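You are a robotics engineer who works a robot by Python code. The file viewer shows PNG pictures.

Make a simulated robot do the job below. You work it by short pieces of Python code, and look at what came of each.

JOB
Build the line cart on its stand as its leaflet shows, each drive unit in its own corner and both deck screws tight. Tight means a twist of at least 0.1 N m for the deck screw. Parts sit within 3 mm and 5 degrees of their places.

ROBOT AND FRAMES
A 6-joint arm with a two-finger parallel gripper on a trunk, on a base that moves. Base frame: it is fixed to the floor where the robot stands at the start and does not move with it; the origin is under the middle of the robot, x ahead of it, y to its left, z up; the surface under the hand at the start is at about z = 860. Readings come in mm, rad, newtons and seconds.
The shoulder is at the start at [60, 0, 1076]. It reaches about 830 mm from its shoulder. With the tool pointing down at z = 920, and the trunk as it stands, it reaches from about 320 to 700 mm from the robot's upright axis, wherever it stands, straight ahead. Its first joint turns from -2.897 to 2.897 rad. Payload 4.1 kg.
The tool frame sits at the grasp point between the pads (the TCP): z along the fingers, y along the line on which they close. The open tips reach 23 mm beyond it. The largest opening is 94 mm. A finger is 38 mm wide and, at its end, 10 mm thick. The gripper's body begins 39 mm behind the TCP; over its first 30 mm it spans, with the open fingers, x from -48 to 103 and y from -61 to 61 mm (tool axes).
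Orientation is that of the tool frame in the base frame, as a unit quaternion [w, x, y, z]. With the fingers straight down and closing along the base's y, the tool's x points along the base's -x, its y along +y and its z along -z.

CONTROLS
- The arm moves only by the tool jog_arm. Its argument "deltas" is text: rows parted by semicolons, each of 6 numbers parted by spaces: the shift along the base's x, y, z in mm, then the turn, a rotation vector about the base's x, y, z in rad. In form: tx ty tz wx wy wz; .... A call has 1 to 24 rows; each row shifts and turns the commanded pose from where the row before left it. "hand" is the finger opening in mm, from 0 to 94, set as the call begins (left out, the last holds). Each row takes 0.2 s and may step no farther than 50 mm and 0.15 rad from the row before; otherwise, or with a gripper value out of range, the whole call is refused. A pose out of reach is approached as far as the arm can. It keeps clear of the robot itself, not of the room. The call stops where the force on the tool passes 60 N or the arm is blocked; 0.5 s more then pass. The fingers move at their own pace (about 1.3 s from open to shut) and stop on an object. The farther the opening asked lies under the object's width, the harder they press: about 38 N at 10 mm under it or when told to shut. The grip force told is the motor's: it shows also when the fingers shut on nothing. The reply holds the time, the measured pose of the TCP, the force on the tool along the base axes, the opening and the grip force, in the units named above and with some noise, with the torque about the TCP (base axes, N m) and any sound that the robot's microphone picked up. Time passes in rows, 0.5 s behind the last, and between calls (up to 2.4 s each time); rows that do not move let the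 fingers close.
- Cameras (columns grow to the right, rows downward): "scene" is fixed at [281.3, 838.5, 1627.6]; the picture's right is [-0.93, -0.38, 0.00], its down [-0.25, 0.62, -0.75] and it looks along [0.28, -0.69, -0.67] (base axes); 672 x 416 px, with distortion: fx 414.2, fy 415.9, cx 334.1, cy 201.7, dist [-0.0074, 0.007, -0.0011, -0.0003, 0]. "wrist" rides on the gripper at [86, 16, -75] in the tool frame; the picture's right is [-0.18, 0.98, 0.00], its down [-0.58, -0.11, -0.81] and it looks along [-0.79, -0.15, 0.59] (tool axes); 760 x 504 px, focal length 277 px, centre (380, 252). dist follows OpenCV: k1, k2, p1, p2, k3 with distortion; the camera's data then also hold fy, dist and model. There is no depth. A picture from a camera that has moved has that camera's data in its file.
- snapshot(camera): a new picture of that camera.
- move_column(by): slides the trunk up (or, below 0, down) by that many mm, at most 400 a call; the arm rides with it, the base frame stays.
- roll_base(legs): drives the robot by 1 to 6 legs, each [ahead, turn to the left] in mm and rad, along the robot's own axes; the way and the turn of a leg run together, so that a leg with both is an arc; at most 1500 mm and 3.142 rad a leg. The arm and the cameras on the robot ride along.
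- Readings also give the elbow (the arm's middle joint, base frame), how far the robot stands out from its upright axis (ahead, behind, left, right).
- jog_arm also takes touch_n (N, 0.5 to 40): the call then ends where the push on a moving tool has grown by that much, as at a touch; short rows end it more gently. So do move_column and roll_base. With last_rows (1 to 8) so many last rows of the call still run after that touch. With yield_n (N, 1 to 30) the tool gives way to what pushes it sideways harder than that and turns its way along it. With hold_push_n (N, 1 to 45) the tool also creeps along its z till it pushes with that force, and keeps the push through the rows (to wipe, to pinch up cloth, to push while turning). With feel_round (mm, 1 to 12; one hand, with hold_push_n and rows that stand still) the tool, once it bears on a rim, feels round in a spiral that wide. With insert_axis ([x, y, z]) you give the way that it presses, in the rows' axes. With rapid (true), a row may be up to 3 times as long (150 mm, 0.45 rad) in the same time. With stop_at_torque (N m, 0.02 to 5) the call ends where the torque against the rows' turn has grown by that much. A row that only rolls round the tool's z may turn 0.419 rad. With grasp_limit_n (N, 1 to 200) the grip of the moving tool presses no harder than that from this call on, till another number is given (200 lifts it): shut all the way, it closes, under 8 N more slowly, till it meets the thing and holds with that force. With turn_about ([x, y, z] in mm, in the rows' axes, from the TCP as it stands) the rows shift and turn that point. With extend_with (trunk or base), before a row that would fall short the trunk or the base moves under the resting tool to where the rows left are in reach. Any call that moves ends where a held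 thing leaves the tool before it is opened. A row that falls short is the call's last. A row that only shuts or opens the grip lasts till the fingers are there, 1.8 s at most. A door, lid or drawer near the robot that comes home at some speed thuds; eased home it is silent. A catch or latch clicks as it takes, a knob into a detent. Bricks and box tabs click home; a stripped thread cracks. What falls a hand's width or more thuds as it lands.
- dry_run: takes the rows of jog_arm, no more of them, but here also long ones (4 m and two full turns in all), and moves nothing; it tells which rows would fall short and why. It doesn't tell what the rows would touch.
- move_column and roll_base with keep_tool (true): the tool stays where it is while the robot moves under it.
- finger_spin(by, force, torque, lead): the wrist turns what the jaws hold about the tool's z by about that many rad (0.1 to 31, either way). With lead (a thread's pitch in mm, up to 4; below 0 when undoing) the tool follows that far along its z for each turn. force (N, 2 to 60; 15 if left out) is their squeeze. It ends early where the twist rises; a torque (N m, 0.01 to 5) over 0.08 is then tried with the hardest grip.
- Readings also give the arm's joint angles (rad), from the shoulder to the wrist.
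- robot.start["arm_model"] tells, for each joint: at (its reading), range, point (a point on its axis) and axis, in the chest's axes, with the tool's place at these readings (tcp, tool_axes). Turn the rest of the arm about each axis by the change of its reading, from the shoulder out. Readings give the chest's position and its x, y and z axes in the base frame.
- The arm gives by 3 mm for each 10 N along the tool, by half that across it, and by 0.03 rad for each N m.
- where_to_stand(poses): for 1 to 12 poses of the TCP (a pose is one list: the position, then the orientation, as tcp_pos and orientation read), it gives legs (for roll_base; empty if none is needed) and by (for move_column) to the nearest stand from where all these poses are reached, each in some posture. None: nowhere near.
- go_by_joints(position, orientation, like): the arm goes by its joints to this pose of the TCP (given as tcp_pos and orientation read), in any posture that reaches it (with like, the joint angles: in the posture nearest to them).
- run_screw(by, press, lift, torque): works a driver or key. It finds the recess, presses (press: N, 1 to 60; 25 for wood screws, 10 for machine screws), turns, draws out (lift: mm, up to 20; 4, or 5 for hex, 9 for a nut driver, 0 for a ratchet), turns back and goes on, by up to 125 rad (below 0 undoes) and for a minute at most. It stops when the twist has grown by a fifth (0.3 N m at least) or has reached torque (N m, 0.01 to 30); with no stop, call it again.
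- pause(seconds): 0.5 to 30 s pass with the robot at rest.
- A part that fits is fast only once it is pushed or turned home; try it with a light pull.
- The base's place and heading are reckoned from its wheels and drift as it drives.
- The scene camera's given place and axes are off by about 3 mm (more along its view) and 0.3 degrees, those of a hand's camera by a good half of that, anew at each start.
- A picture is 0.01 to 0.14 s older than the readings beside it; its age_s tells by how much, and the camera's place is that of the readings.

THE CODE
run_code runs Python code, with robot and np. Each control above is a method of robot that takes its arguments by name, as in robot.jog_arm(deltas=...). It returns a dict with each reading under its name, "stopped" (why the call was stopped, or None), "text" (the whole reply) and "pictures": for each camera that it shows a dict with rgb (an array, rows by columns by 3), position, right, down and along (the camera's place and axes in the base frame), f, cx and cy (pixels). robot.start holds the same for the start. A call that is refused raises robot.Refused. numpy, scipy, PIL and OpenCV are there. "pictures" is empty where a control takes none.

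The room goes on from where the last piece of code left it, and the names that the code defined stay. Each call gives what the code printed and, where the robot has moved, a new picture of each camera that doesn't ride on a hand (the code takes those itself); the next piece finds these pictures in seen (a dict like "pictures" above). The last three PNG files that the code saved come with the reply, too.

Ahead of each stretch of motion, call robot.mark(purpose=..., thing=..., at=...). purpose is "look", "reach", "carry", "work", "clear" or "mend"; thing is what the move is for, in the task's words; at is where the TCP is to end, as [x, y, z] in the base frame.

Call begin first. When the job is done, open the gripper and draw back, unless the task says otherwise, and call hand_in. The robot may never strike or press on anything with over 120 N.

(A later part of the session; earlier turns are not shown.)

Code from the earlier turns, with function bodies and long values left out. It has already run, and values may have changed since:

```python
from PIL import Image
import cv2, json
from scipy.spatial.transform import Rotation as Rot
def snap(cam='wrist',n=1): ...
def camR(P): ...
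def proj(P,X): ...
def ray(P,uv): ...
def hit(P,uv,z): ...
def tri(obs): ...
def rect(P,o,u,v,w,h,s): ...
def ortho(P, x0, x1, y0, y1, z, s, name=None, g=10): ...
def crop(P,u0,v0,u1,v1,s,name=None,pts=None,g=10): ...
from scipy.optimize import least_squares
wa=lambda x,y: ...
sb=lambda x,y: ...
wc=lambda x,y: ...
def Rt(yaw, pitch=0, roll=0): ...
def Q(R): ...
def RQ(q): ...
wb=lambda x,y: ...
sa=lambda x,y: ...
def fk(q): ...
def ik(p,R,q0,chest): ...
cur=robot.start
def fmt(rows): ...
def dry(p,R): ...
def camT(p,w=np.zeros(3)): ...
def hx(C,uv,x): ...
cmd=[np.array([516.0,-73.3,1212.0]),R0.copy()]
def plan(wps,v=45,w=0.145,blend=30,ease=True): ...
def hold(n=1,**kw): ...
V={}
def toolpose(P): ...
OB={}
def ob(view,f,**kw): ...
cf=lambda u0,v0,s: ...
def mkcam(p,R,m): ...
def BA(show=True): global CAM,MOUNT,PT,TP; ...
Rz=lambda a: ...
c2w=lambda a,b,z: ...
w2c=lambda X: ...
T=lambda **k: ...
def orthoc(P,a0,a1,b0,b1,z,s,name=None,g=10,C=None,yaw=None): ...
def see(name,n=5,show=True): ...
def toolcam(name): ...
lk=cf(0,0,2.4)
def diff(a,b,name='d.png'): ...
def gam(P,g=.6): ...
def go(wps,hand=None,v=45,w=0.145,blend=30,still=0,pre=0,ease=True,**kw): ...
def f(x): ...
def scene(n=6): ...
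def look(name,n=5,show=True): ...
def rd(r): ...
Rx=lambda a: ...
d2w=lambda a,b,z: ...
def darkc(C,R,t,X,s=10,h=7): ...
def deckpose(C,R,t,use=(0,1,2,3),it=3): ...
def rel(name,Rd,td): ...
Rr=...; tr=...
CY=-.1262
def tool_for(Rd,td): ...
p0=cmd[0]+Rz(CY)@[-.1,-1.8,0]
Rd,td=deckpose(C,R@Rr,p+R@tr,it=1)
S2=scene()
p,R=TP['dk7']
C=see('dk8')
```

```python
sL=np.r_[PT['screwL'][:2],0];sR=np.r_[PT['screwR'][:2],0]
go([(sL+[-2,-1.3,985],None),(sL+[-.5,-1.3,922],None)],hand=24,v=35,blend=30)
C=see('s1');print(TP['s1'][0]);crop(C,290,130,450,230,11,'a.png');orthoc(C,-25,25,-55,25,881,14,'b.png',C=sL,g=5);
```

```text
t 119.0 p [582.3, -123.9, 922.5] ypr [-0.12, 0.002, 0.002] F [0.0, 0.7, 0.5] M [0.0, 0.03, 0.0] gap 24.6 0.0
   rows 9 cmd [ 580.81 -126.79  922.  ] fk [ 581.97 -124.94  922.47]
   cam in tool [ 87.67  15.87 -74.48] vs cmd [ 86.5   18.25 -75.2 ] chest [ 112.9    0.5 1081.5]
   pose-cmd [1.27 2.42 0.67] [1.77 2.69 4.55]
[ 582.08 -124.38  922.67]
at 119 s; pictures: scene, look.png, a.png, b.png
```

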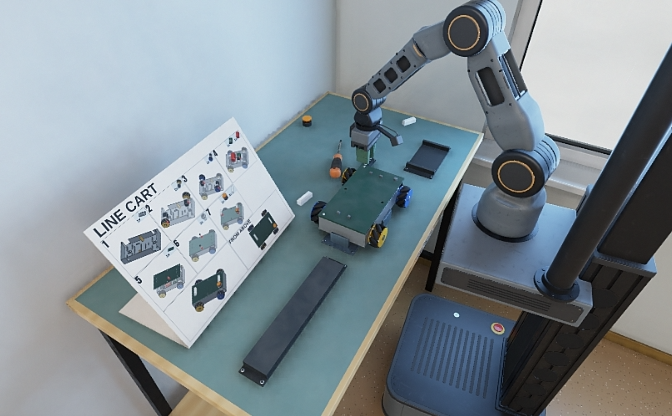

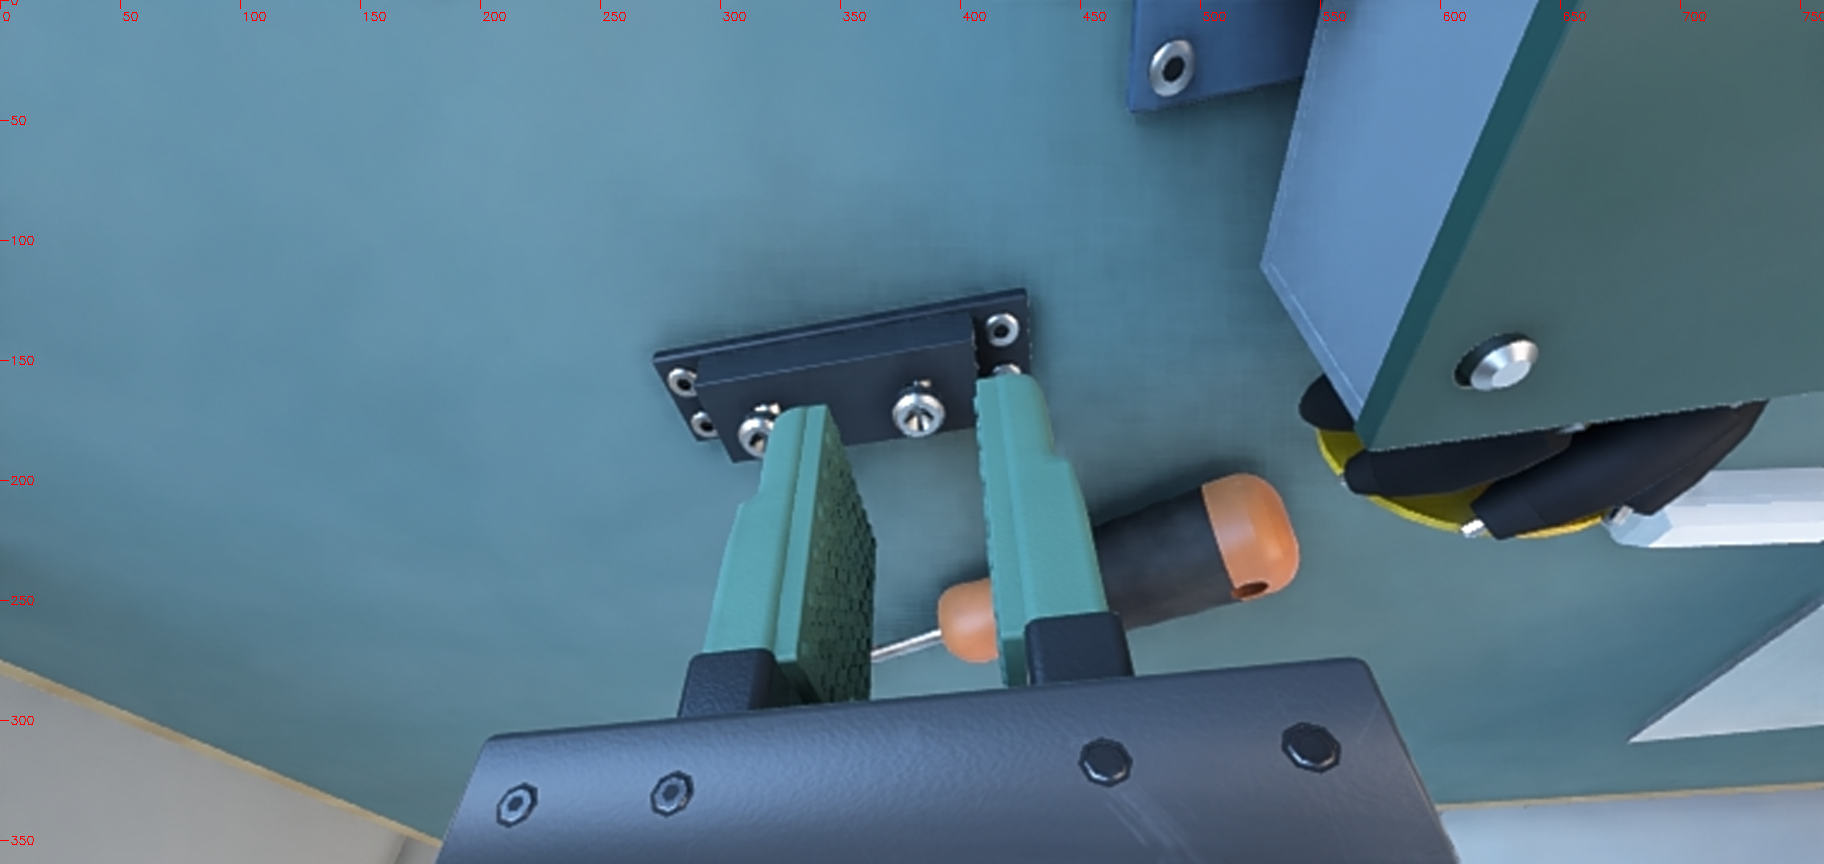

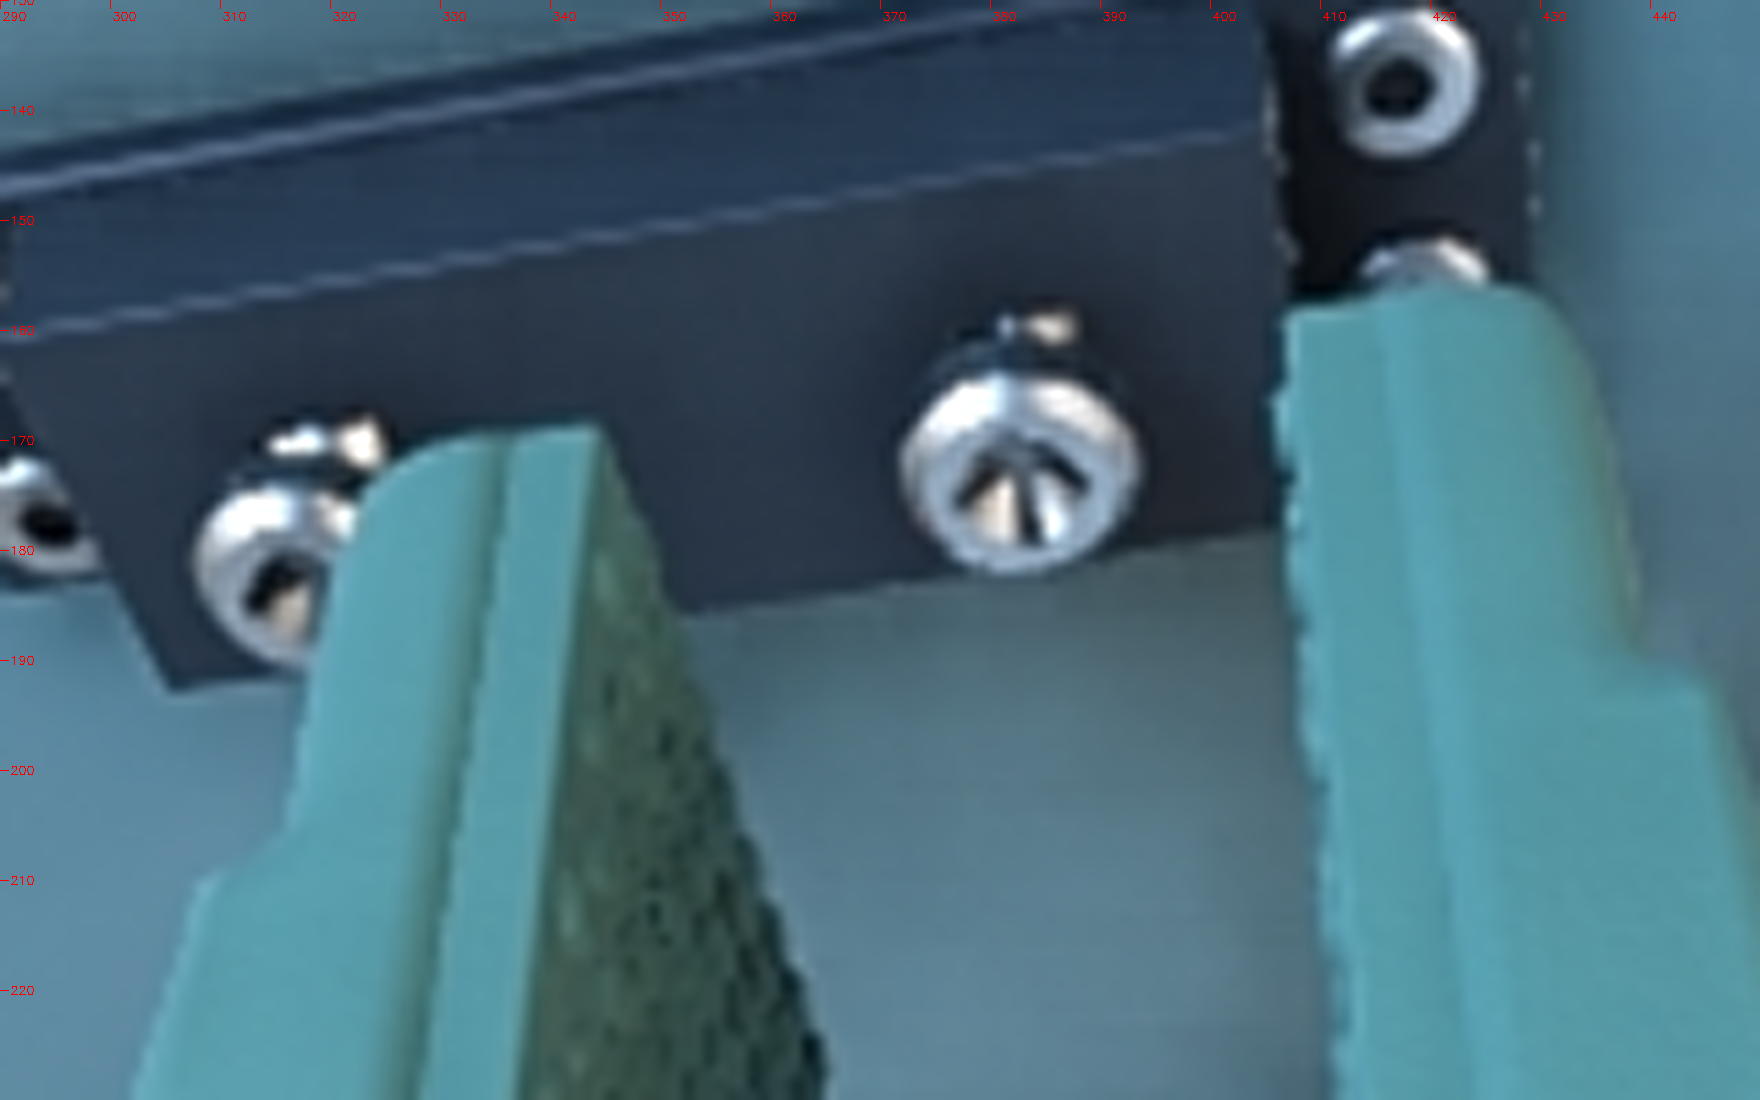

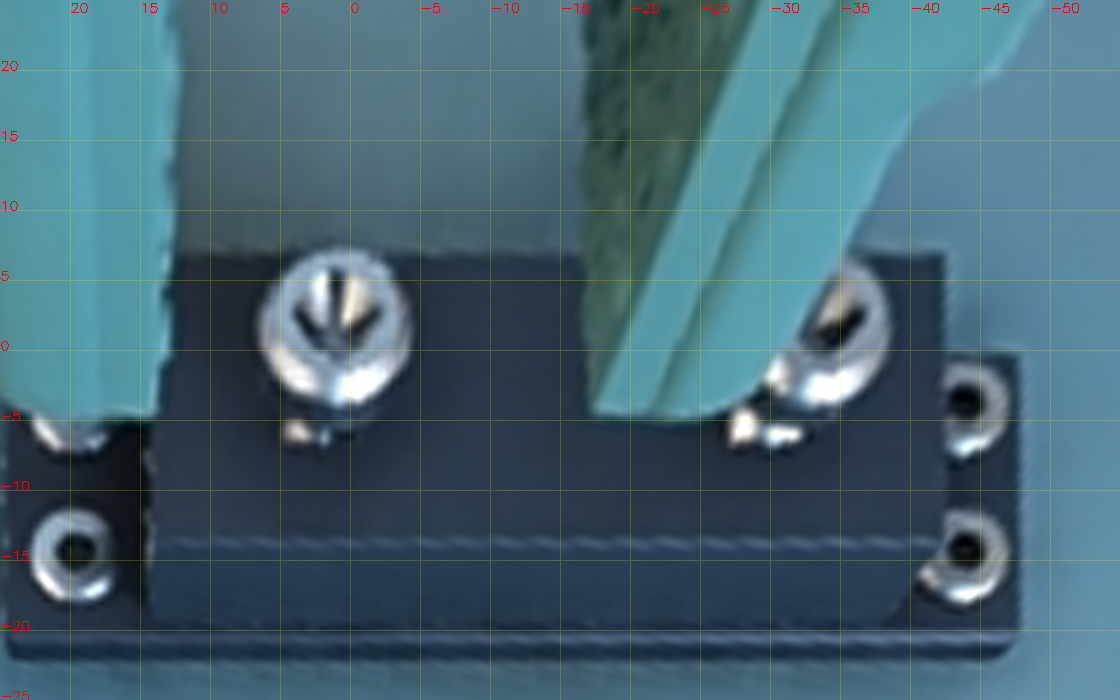

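```python
f2c=cf(180,220,8);f1c=lambda x,y:(210+(x-960)/8,150+y/8);s1c=cf(290,130,11)
ob('f2',f2c,hoNL=(719,190),hoNR=(110,265),hoFL=(832,326),hoB=(42,172));ob('f1',f1c,hoNL=(1598,229),hoNR=(1100,311),hoFL=(1687,373),hoFR=(1209,447),hoB=(1033,250))
ob('s1',lk,hoNL=(973,339),hoNR=(694,387),hoFR=(733,463),hoB=(652,360),hs1=(1001,331),ss=(1174,67))
ob('dk8',lk,rs1=(1594,108),rk1=(1657,141),hoB=(404,502))
for k in('screwL','screwR'): OB.pop(k)
BA(False)
for k in 'hoNL hoNR hoFL hoFR hoB'.split(): print(k,(PT[k]-sL)@Rz(CY))
hc=np.mean([PT[k] for k in 'hoNL hoNR hoFL hoFR'.split()],0);sL=hc+Rz(CY)@[0,17,0];sR=hc-Rz(CY)@[0,17,0];print(sL,sR,TP['s1'][0]);HZ=hc[2]
def circ(c,r,z,n=40): t=np.linspace(0,2*np.pi,n);return np.c_[c[0]+r*np.cos(t),c[1]+r*np.sin(t),np.full(n,z)]
def overlay(C,c,curves,h=22,s=14):
    u,v=proj(C,np.array([c],float))[0].astype(int);im=crop(gam(C,.7),u-h,v-h,u+h,v+h,s,g=0)
    for cu,col in zip(curves,[(255,0,0),(0,255,0),(255,0,255),(255,255,0),(0,255,255)]*3):
        cv2.polylines(im,[((proj(C,np.array(cu))-[u-h,v-h])*s).round().astype(np.int32)],False,col,1)
    return im
cs=[circ(sL,3,HZ),circ(sL,5.5,878),circ(sL,3.8,882.4)]
Image.fromarray(np.hstack([overlay(CAM[v],np.r_[sL[:2],879],cs) for v in('s1','f1','f2')])).save('a.png')
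```

```text
mount [ 87.12  14.74 -73.11] [ 0.74  1.58 -1.54] [ 18.54  22.88 -28.76   0.82] S [ 0.52  2.66 -1.01] [ 1.64  0.12 -4.41] cost 113.71272451599317 419
  W0 [ 1.06 -0.05 -0.09] [-0.18 -0.11  0.23]
  W1 [ 0.05 -0.14  0.16] [-1.14 -0.85  0.27]
  bd1 [-0.33  0.07 -0.07] [-0.1  -0.01  0.17]
  bt1 [-0.13  0.74 -0.57] [-0.27 -0.89  0.15]
  bt3 [ 0.08 -0.52  0.13] [ 0.11  0.74 -0.16]
  c1 [-0.03  0.05 -0.09] [-0.99 -0.12 -0.17]
  dk8 [ 0.18  0.13 -0.28] [ 0.84 -0.07 -0.4 ]
  f1 [-0.36  0.58 -0.34] [-0.66  0.06  1.01]
  f2 [0.21 0.14 0.66] [-0.23 -0.22 -0.88]
  l1 [0.17 0.   0.46] [ 1.06  0.57 -0.29]
  n1 [ 0.19 -0.08  0.37] [0.65 0.27 0.58]
  n2 [ 0.18 -0.01  0.08] [ 0.6  0.4 -0.5]
  r1 [ 0.56 -0.24  0.45] [ 0.09 -0.44  0.32]
  r2 [-0.06 -0.45 -0.07] [ 0.4  -0.3   0.32]
  s1 [-0.67 -0.54 -0.22] [-0.17  0.18  0.01]
  y1a [ 0.2   0.57 -0.44] [ 0.38 -0.21 -0.14]
  y2a [-0.47 -0.22 -0.06] [-0.33  0.2  -0.07]
hoNL [-11.03  13.48 875.41]
hoNR [-10.98 -45.51 875.8 ]
hoFL [  9.51  14.34 875.99]
hoFR [ 10.05 -45.48 876.09]
hoB [-11.83 -57.46 864.15]
[ 580.86 -124.22  875.82] [ 576.58 -157.95  875.82] [ 581.41 -124.92  922.45]
at 119 s; pictures: a.png
```

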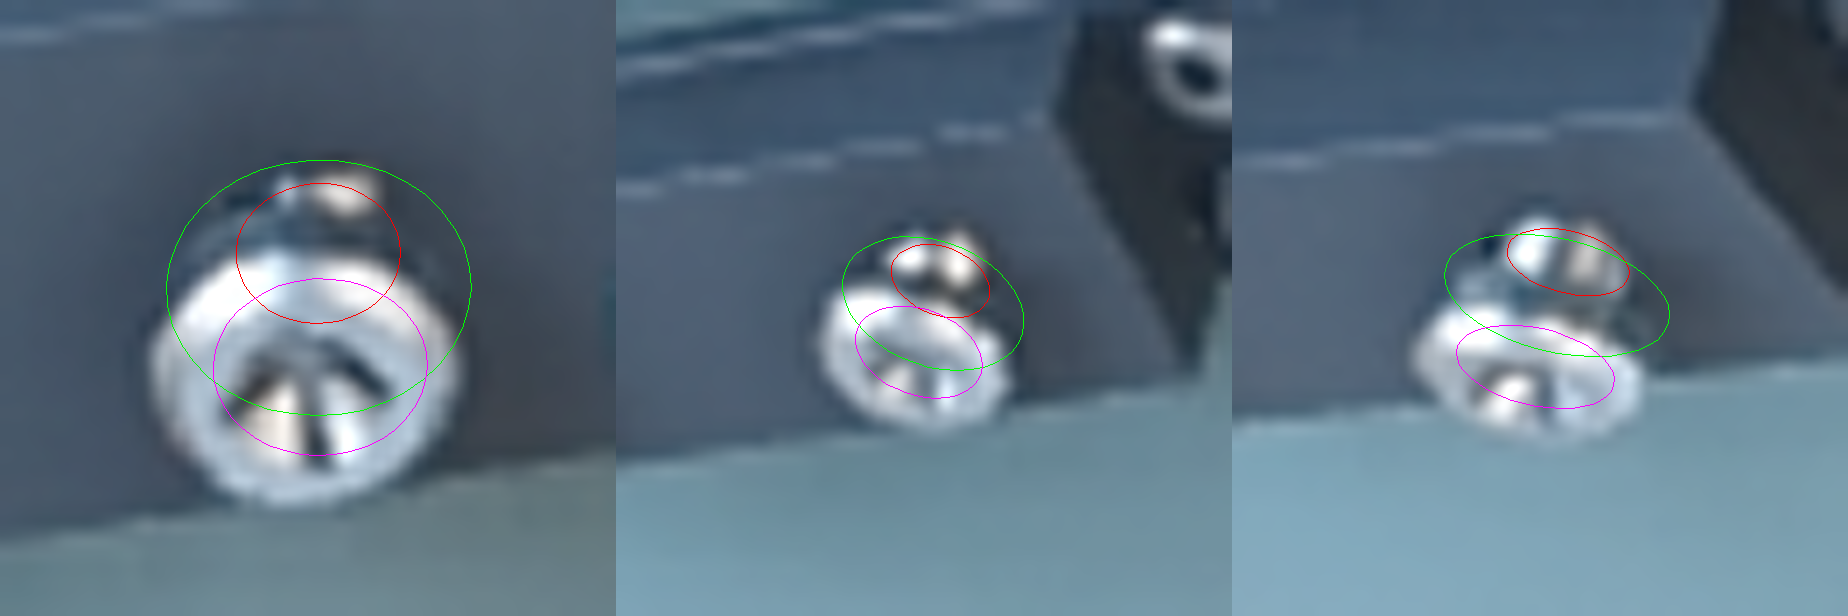

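```python
s_=sL+Rz(CY)@[-.1,-.55,0]
cs=[circ(s_,3,HZ),circ(s_,5.5,880),circ(s_,5.5,882.3),circ(s_,4.2,884.2)]
Image.fromarray(np.vstack([np.hstack([overlay(CAM[v],np.r_[s_[:2],879],c_) for v in('s1','f1','f2')]) for c_ in (cs,[])])).save('a.png');print(s_)
```

```text
[ 580.69 -124.75  875.82]
at 119 s; pictures: a.png
```

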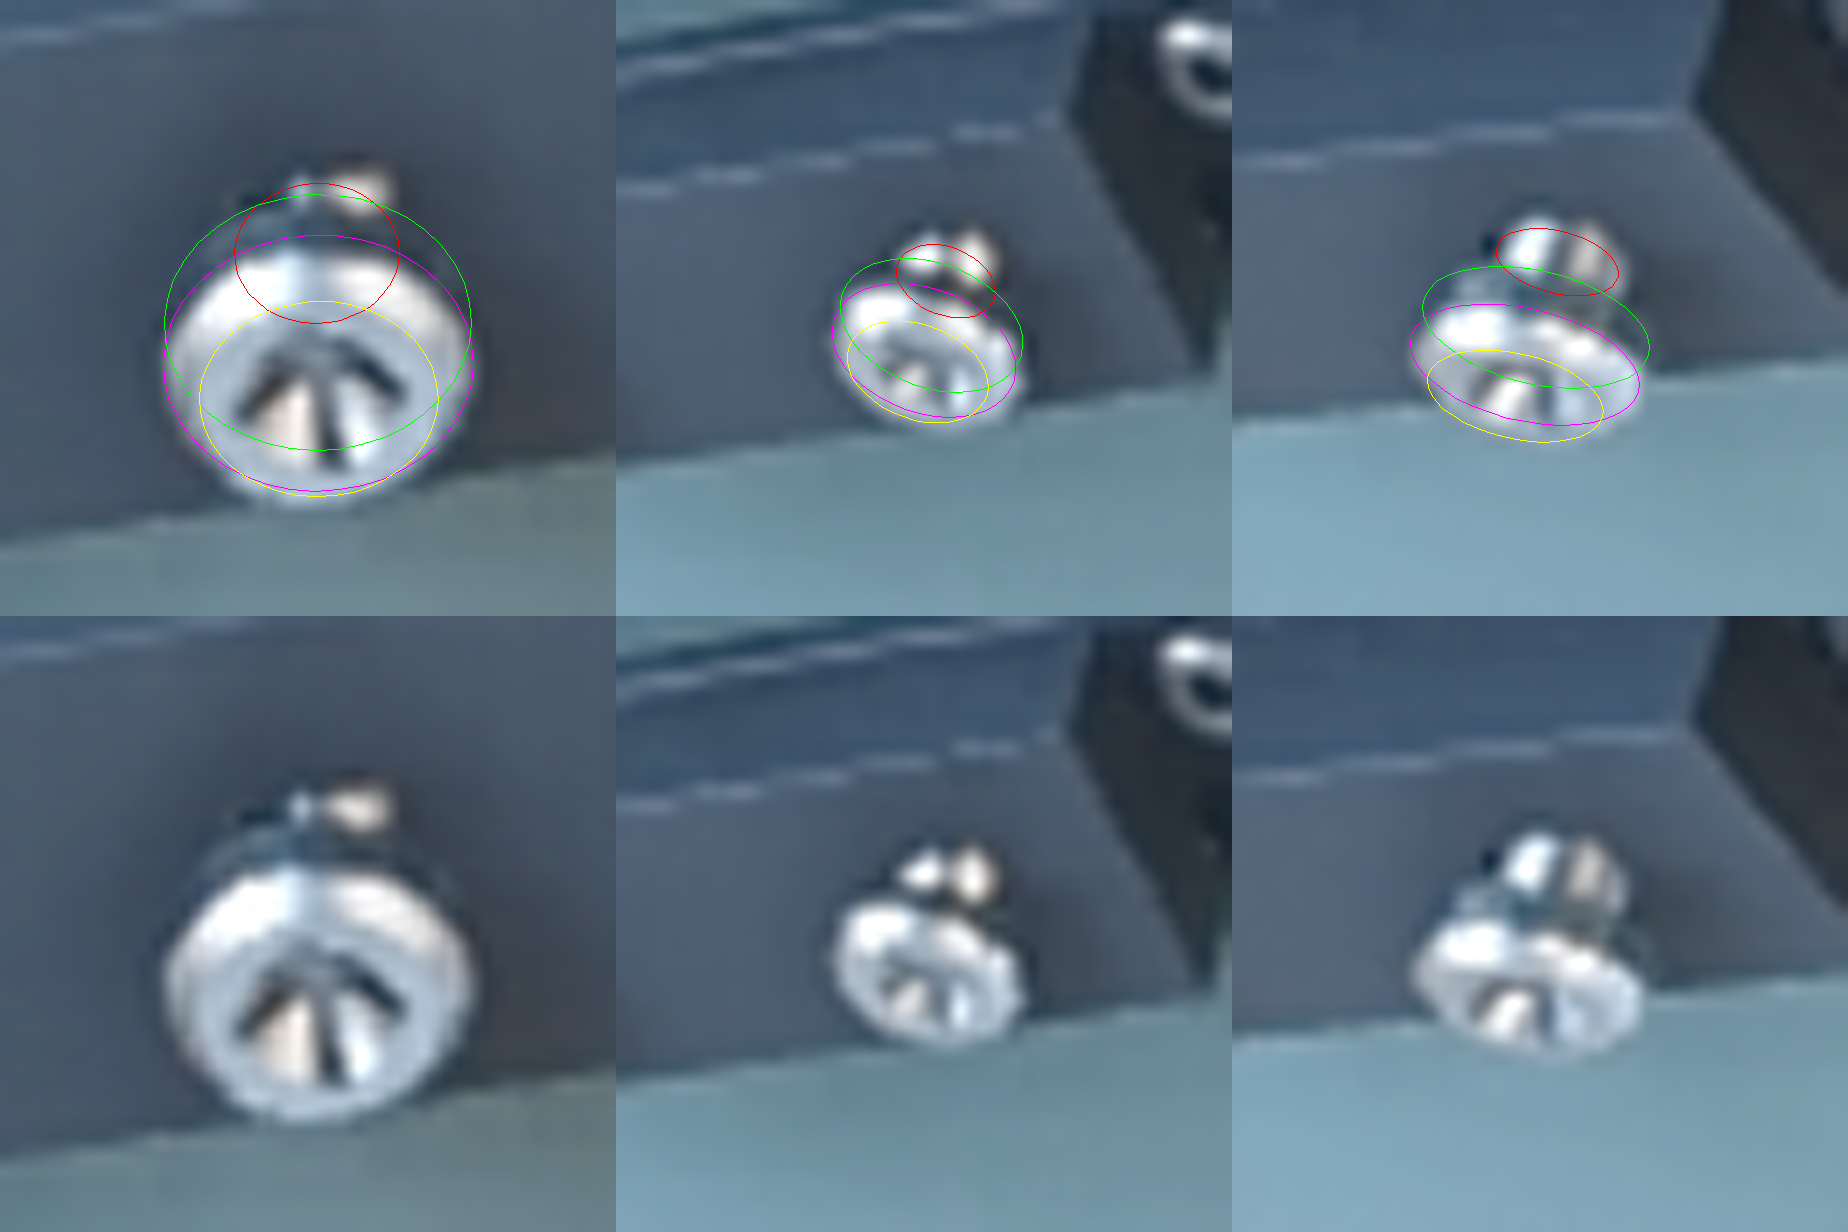

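```python
go([([580.1,-126.6,902.3],Rot.from_rotvec([-.001,-.002,-.003]).as_matrix()@Rt(CY))],v=8)
def fixpose(name,pts,sig=(.6,.0012)):
    p0,R0_=toolpose(V[name]);X=np.array([a for a,_ in pts]);uv=np.array([b for _,b in pts])
    f=lambda x:np.r_[(proj(mkcam(p0+x[:3],Rot.from_rotvec(x[3:]).as_matrix()@R0_,MOUNT),X)-uv).ravel()/.4,x[:3]/sig[0],x[3:]/sig[1]]
    s=least_squares(f,np.zeros(6),x_scale='jac');TP[name]=(p0+s.x[:3],Rot.from_rotvec(s.x[3:]).as_matrix()@R0_);C=mkcam(*TP[name],MOUNT);C['rgb']=V[name]['rgb'];CAM[name]=C
    print('   fix',s.x[:3],s.x[3:]*1000,'res',np.abs(s.fun[:-6]).max()*.4,'pose',TP[name][0]);return C
C=see('s2')
def dark(C,X,h=2.6): return (X,darkc(C,Rz(CY),np.array(X),np.zeros(3),s=20,h=h)[0])
C=fixpose('s2',[dark(C,PT['ss']),dark(C,PT['hs1'])][:1])
Image.fromarray(overlay(C,np.r_[s_[:2],879],cs,h=45,s=10)).save('a.png')
```

```text
t 120.1 p [581.1, -122.4, 902.9] ypr [-0.13, 0.002, -0.0] F [-0.8, 0.2, -1.1] M [0.0, 0.03, -0.02] gap 24.6 0.0
   rows 4 cmd [ 580.1 -126.6  902.3] fk [ 580.84 -124.38  901.83]
   cam in tool [ 87.43  15.   -73.13] vs cmd [ 86.66  19.32 -74.1 ] chest [ 113.     0.5 1081.4]
   pose-cmd [ 0.85  3.16 -0.04] [ 1.41  4.92 -1.1 ]
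   fix [ 0.12 -0.19  0.  ] [-0.03 -0.02  0.  ] res 0.021672171148168218 pose [ 581.08 -123.63  902.26]
at 120 s; pictures: scene, look.png, a.png
```

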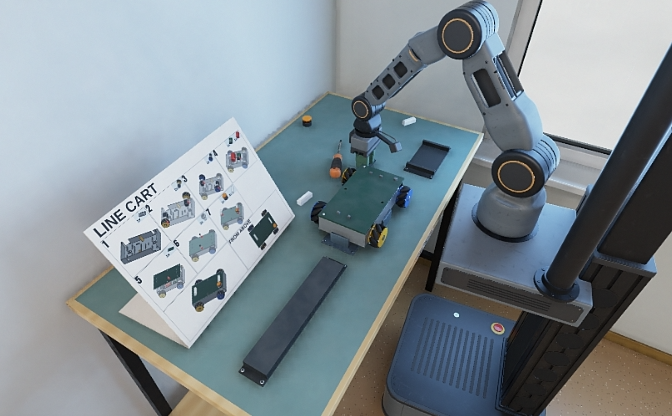

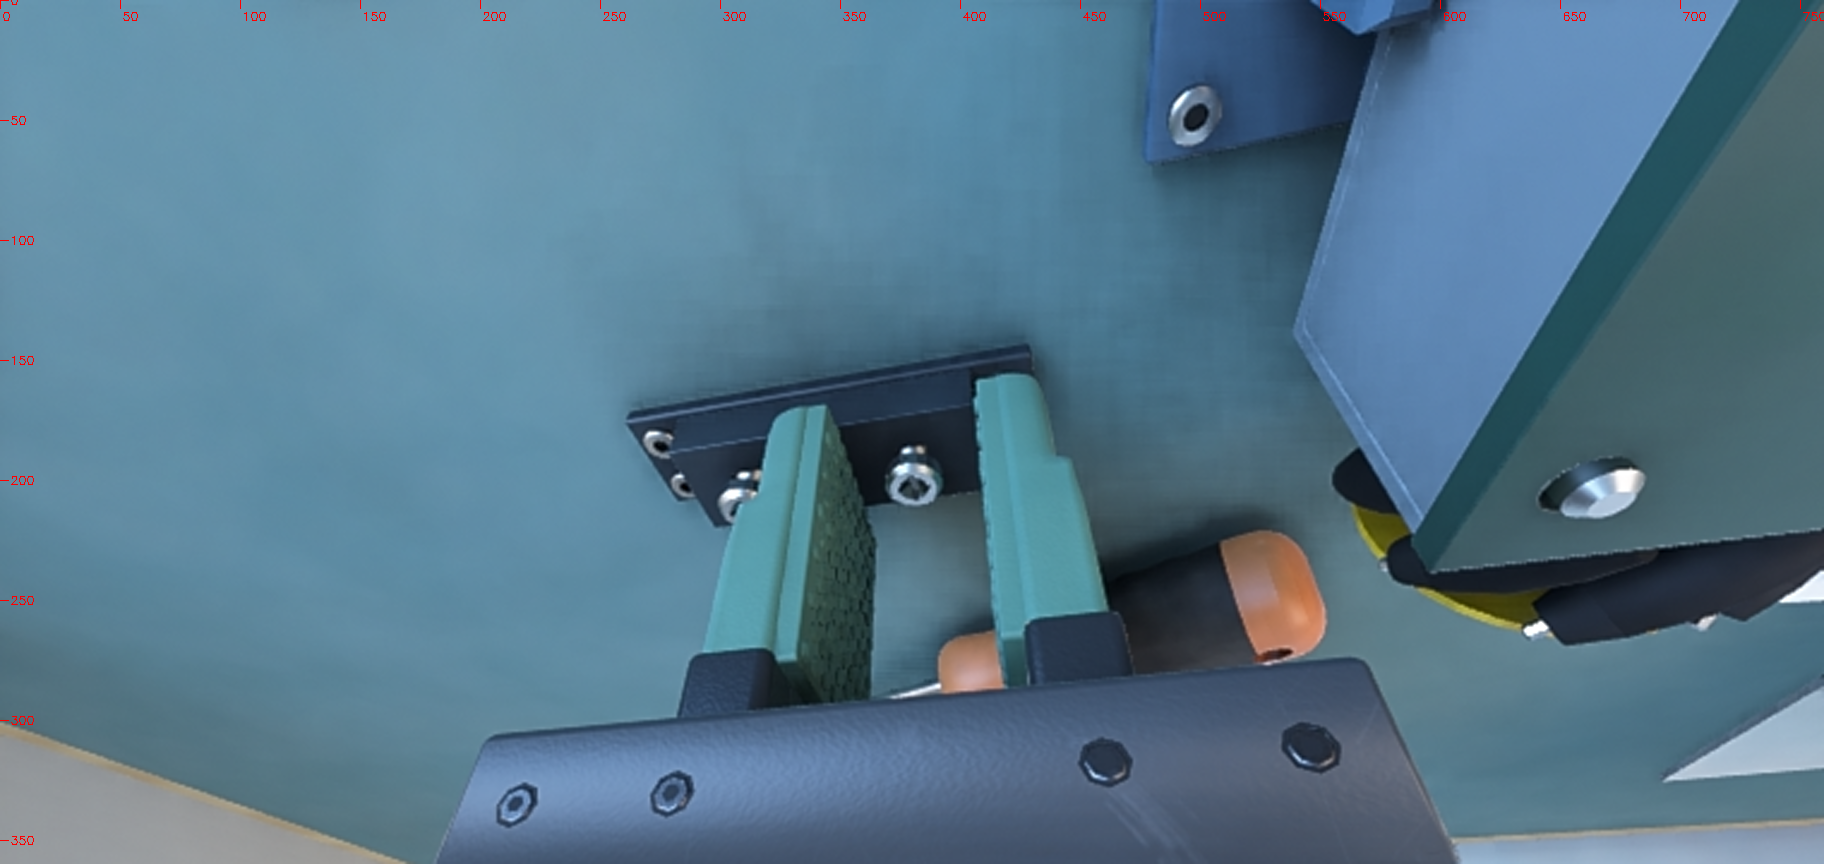

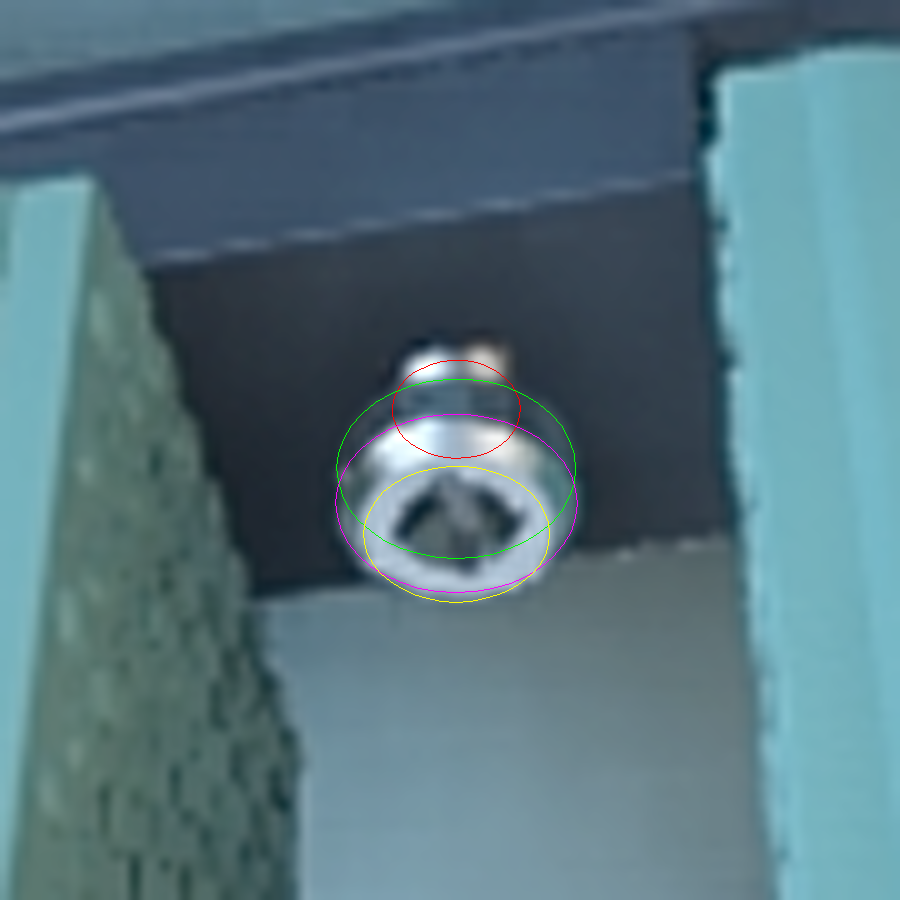

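```python
go([(cmd[0]+[-.5,-1.1,.3],None)],hand=0,still=4)
C=see('s3',show=False);C=fixpose('s3',[dark(C,PT['ss'])]);sh=TP['s3'][1].T@(np.r_[s_[:2],880]-TP['s3'][0]);print('underside in tool',sh)
im1=overlay(C,np.r_[s_[:2],879],cs,h=45,s=10)
if 9<cur['finger_gap']<12:
    robot.mark(purpose='carry',thing='deck screw',at=c2w(53,0,958).tolist())
    e=TP['s3'][0]-cmd[0];hF=c2w(53,0,0)
    go([(cmd[0]+[0,0,20],None)],v=8)
    go([(np.r_[cmd[0][:2],985],None),(hF-e+[0,0,985],None),(hF-e+[0,0,976],None)],v=32,blend=[20,5])
    C=see('s4');p,R=TP['s4'];u=p+R@sh;print(w2c(p))
    im2=overlay(C,u-[0,0,12],[circ(u,5.5,u[2]),circ(u,4.2,u[2]+4.2),circ(u,3,u[2]-12),circ(hF,3.4,928.3)],h=45,s=10)
    Image.fromarray(np.hstack([im1,im2])).save('a.png')
```

```text
t 121.2 p [581.7, -124.6, 903.1] ypr [-0.13, 0.0, 0.0] F [-1.3, 0.3, 0.6] M [-0.01, 0.01, 0.01] gap 9.1 38.0
   >> mean force: [0.17, 0.05, 0.1]
   rows 5 cmd [ 579.6 -127.7  902.6] fk [ 580.47 -125.6   901.83]
   cam in tool [ 89.17  14.76 -73.7 ] vs cmd [ 87.31  18.13 -74.4 ] chest [ 112.8    0.5 1081.4]
   pose-cmd [ 1.01  2.37 -0.06] [ 1.63  4.24 -1.88]
   fix [-0.32  0.41 -0.03] [0.05 0.04 0.01] res 0.04312756164983966 pose [ 580.29 -124.92  902.52]
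underside in tool [-0.43  0.21 22.52]
t 122.3 p [579.8, -124.2, 923.3] ypr [-0.13, 0.002, -0.0] F [-0.6, -0.2, -0.2] M [0.05, -0.01, -0.02] gap 9.1 37.7
   rows 4 cmd [ 579.6 -127.7  922.6] fk [ 580.   -125.46  922.48]
t 124.6 p [572.0, 61.7, 977.0] ypr [-0.13, 0.002, -0.0] F [-0.2, -1.0, -0.1] M [-0.01, -0.05, -0.04] gap 9.1 38.0
   rows 9 cmd [571.76  57.49 976.08] fk [572.16  59.81 975.28]
   cam in tool [ 88.    13.91 -73.93] vs cmd [ 87.98  18.15 -75.22] chest [ 112.9    0.6 1081.5]
   pose-cmd [-0.    2.88  0.32] [ 1.69  5.1  -1.16]
[ 52.3    0.01 976.4 ]
at 125 s; pictures: scene, look.png, a.png
```

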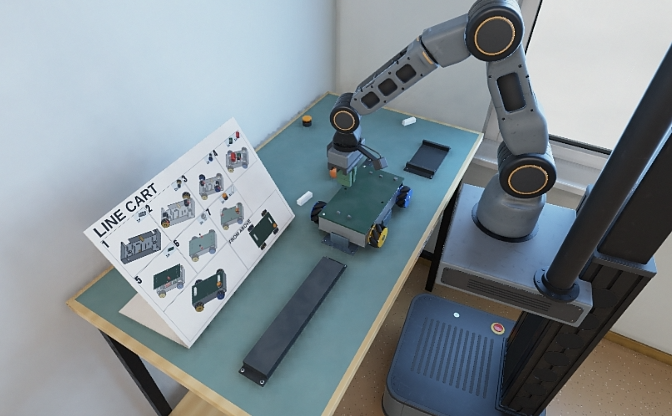

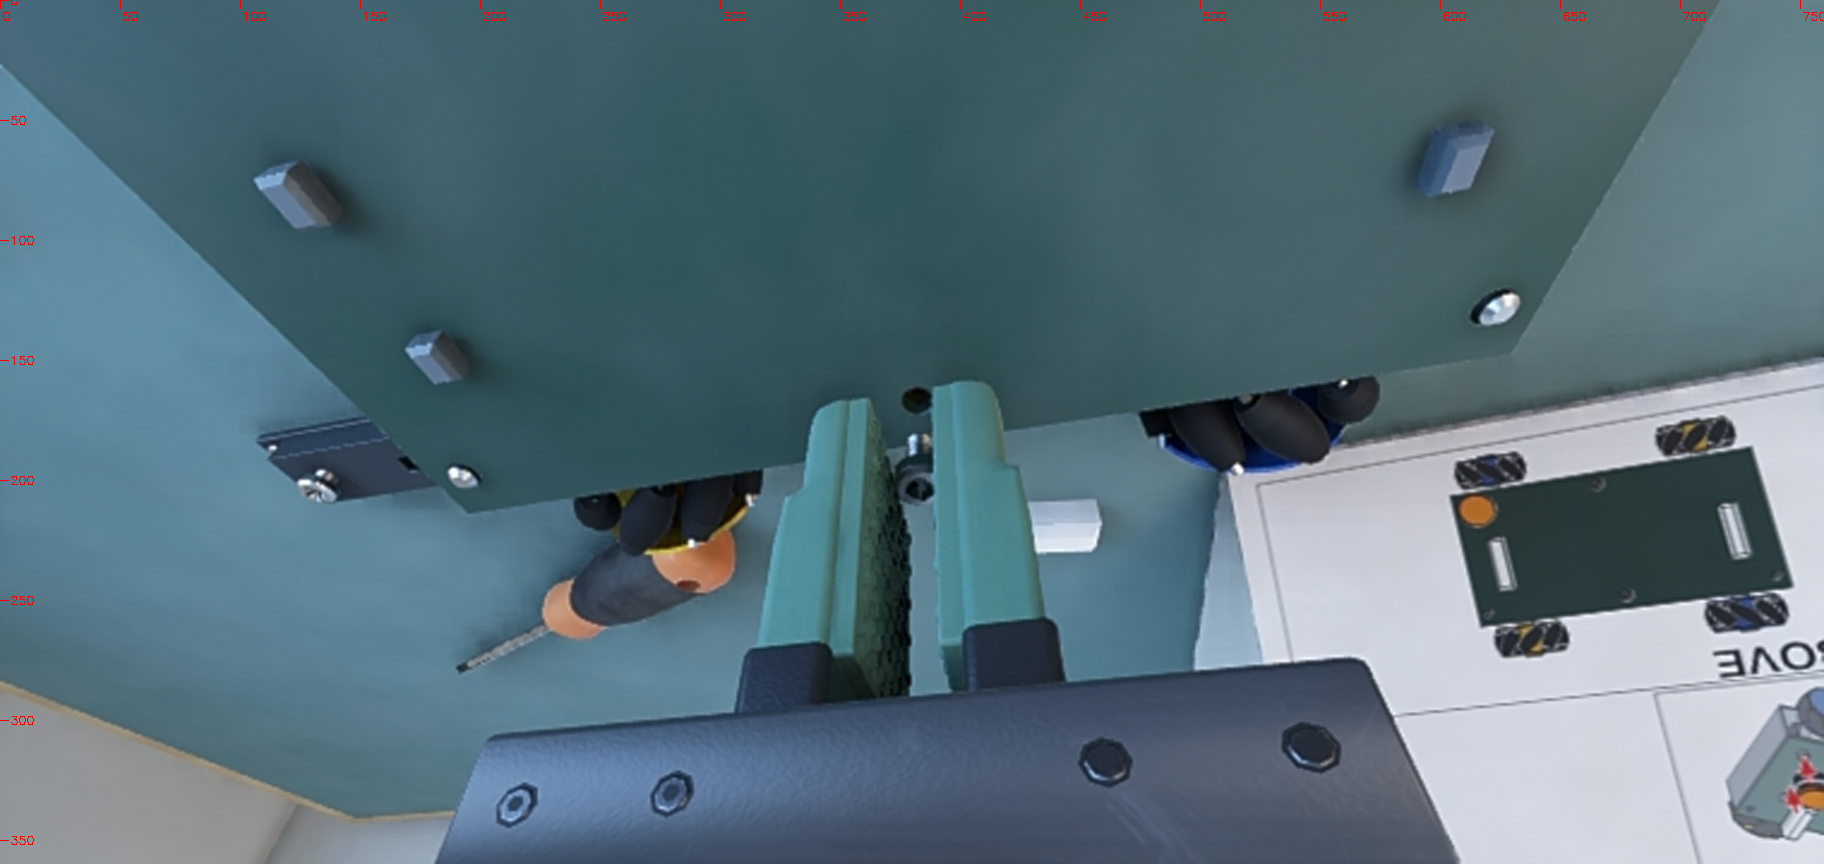

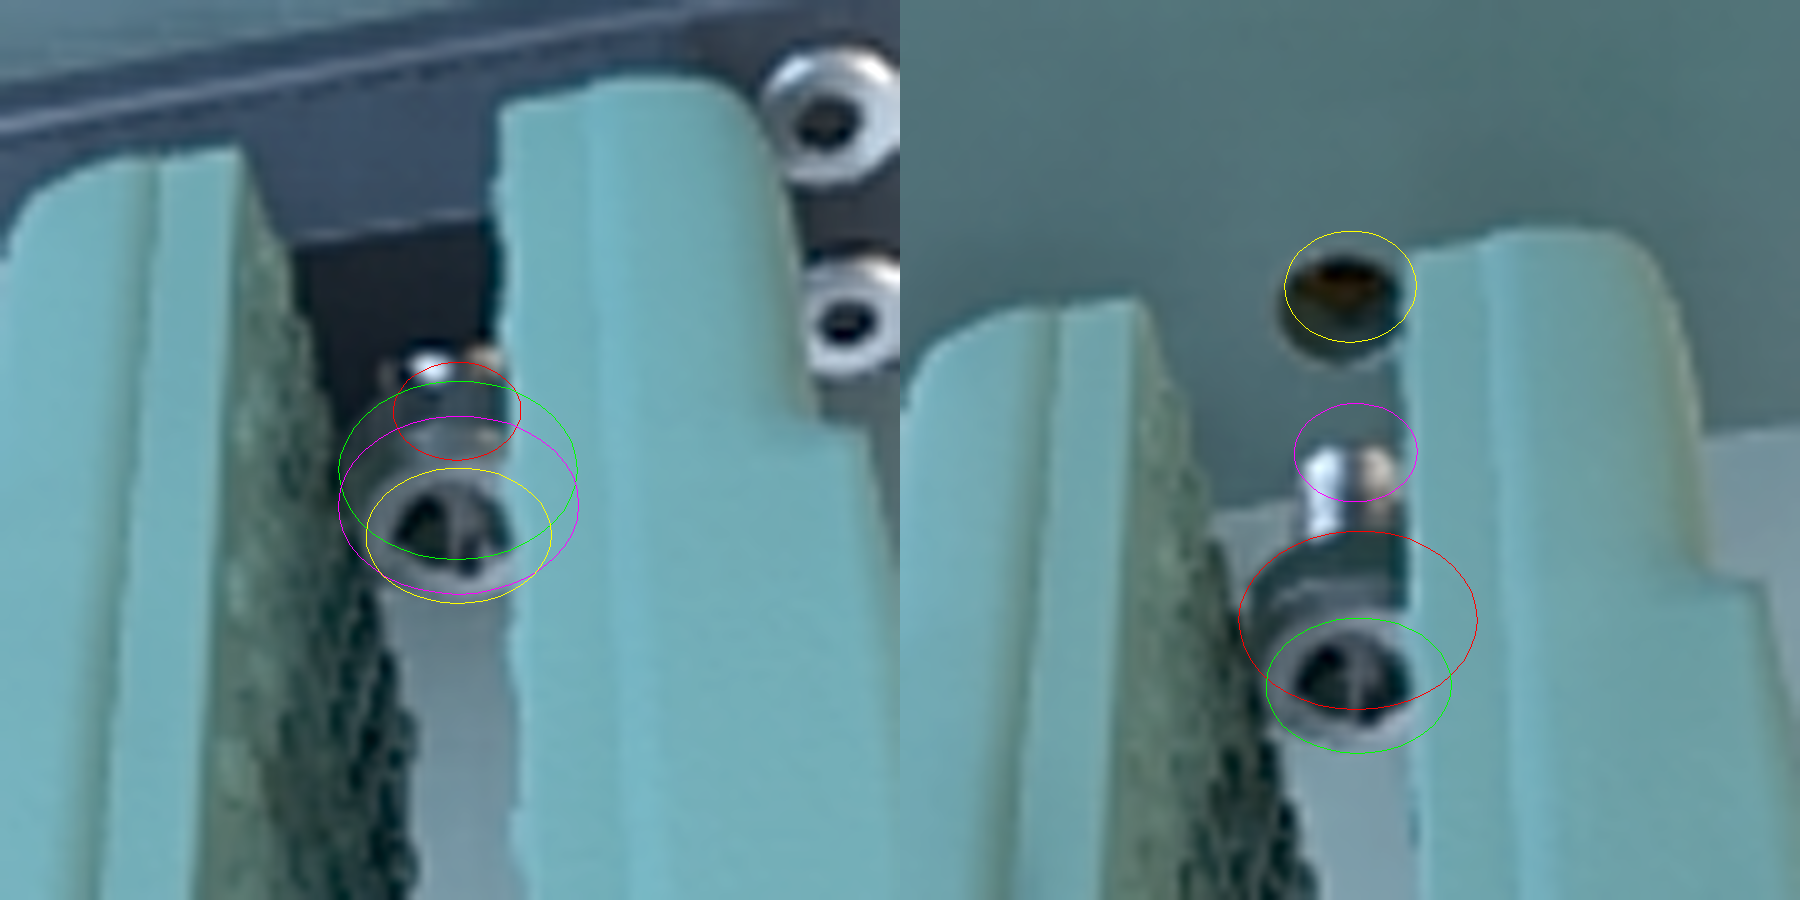

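```python
def deckfit(name,extra):
    C=CAM[name];X=np.array([a for a,_ in extra],float);uv=np.array([b for _,b in extra])
    f=lambda x:np.r_[(proj(C,X@(Rot.from_rotvec(x[3:]).as_matrix()@Rz(CY)).T+x[:3])-uv).ravel()/.4,x[3:]/[.0015,.0015,.003]]
    s=least_squares(f,np.r_[c2w(0,0,928.3),0,0,0],x_scale='jac');R=Rot.from_rotvec(s.x[3:]).as_matrix()@Rz(CY)
    print('   deck',w2c(s.x[:3]),s.x[3:]*1000,'res',np.abs(s.fun[:-3]).max()*.4,'tcp in deck',(TP[name][0]-s.x[:3])@R);return R,s.x[:3]
hu=darkc(C,Rz(CY),c2w(54,-.5,928.3),np.zeros(3),s=20,h=5)[0]
Rd,td=deckfit('s4',[([53,0,0],hu),([65,120,0],lk(1512,353)),([65,-120,0],lk(469,514))])
p,R=TP['s4'];d=td+Rd@[53,0,12]-(p+R@sh);print(d)
go([(cmd[0]+d,Rot.from_rotvec([-.001,-.003,0]).as_matrix()@cmd[1])],v=5)
C=see('s5');p,R=TP['s5'];u=p+R@sh;print(w2c(u))
Image.fromarray(overlay(C,u-[0,0,10],[circ(u,5.5,u[2]),circ(u,4.2,u[2]+4.2),circ(u,2.6,u[2]-10),circ(u,3.4,928.5)],h=35,s=14)).save('a.png')
```

```text
deck [  0.52  -0.69 929.2 ] [ 0.16 -0.    3.64] res 0.24869507973113514 tcp in deck [51.78  0.52 47.2 ]
[  0.77  -0.82 -12.69]
t 125.7 p [573.3, 60.3, 963.8] ypr [-0.13, 0.002, -0.0] F [-1.2, -0.8, 0.3] M [0.03, -0.01, -0.03] gap 9.1 37.9
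   rows 4 cmd [572.52  56.66 963.4 ] fk [574.05  58.85 963.18]
   cam in tool [ 88.66  15.94 -74.03] vs cmd [ 87.81  19.64 -75.09] chest [ 112.9    0.6 1081.4]
   pose-cmd [0.62 3.16 0.23] [ 3.02  7.04 -1.23]
[ 54.13  -0.13 941.11]
at 126 s; pictures: scene, look.png, a.png
```

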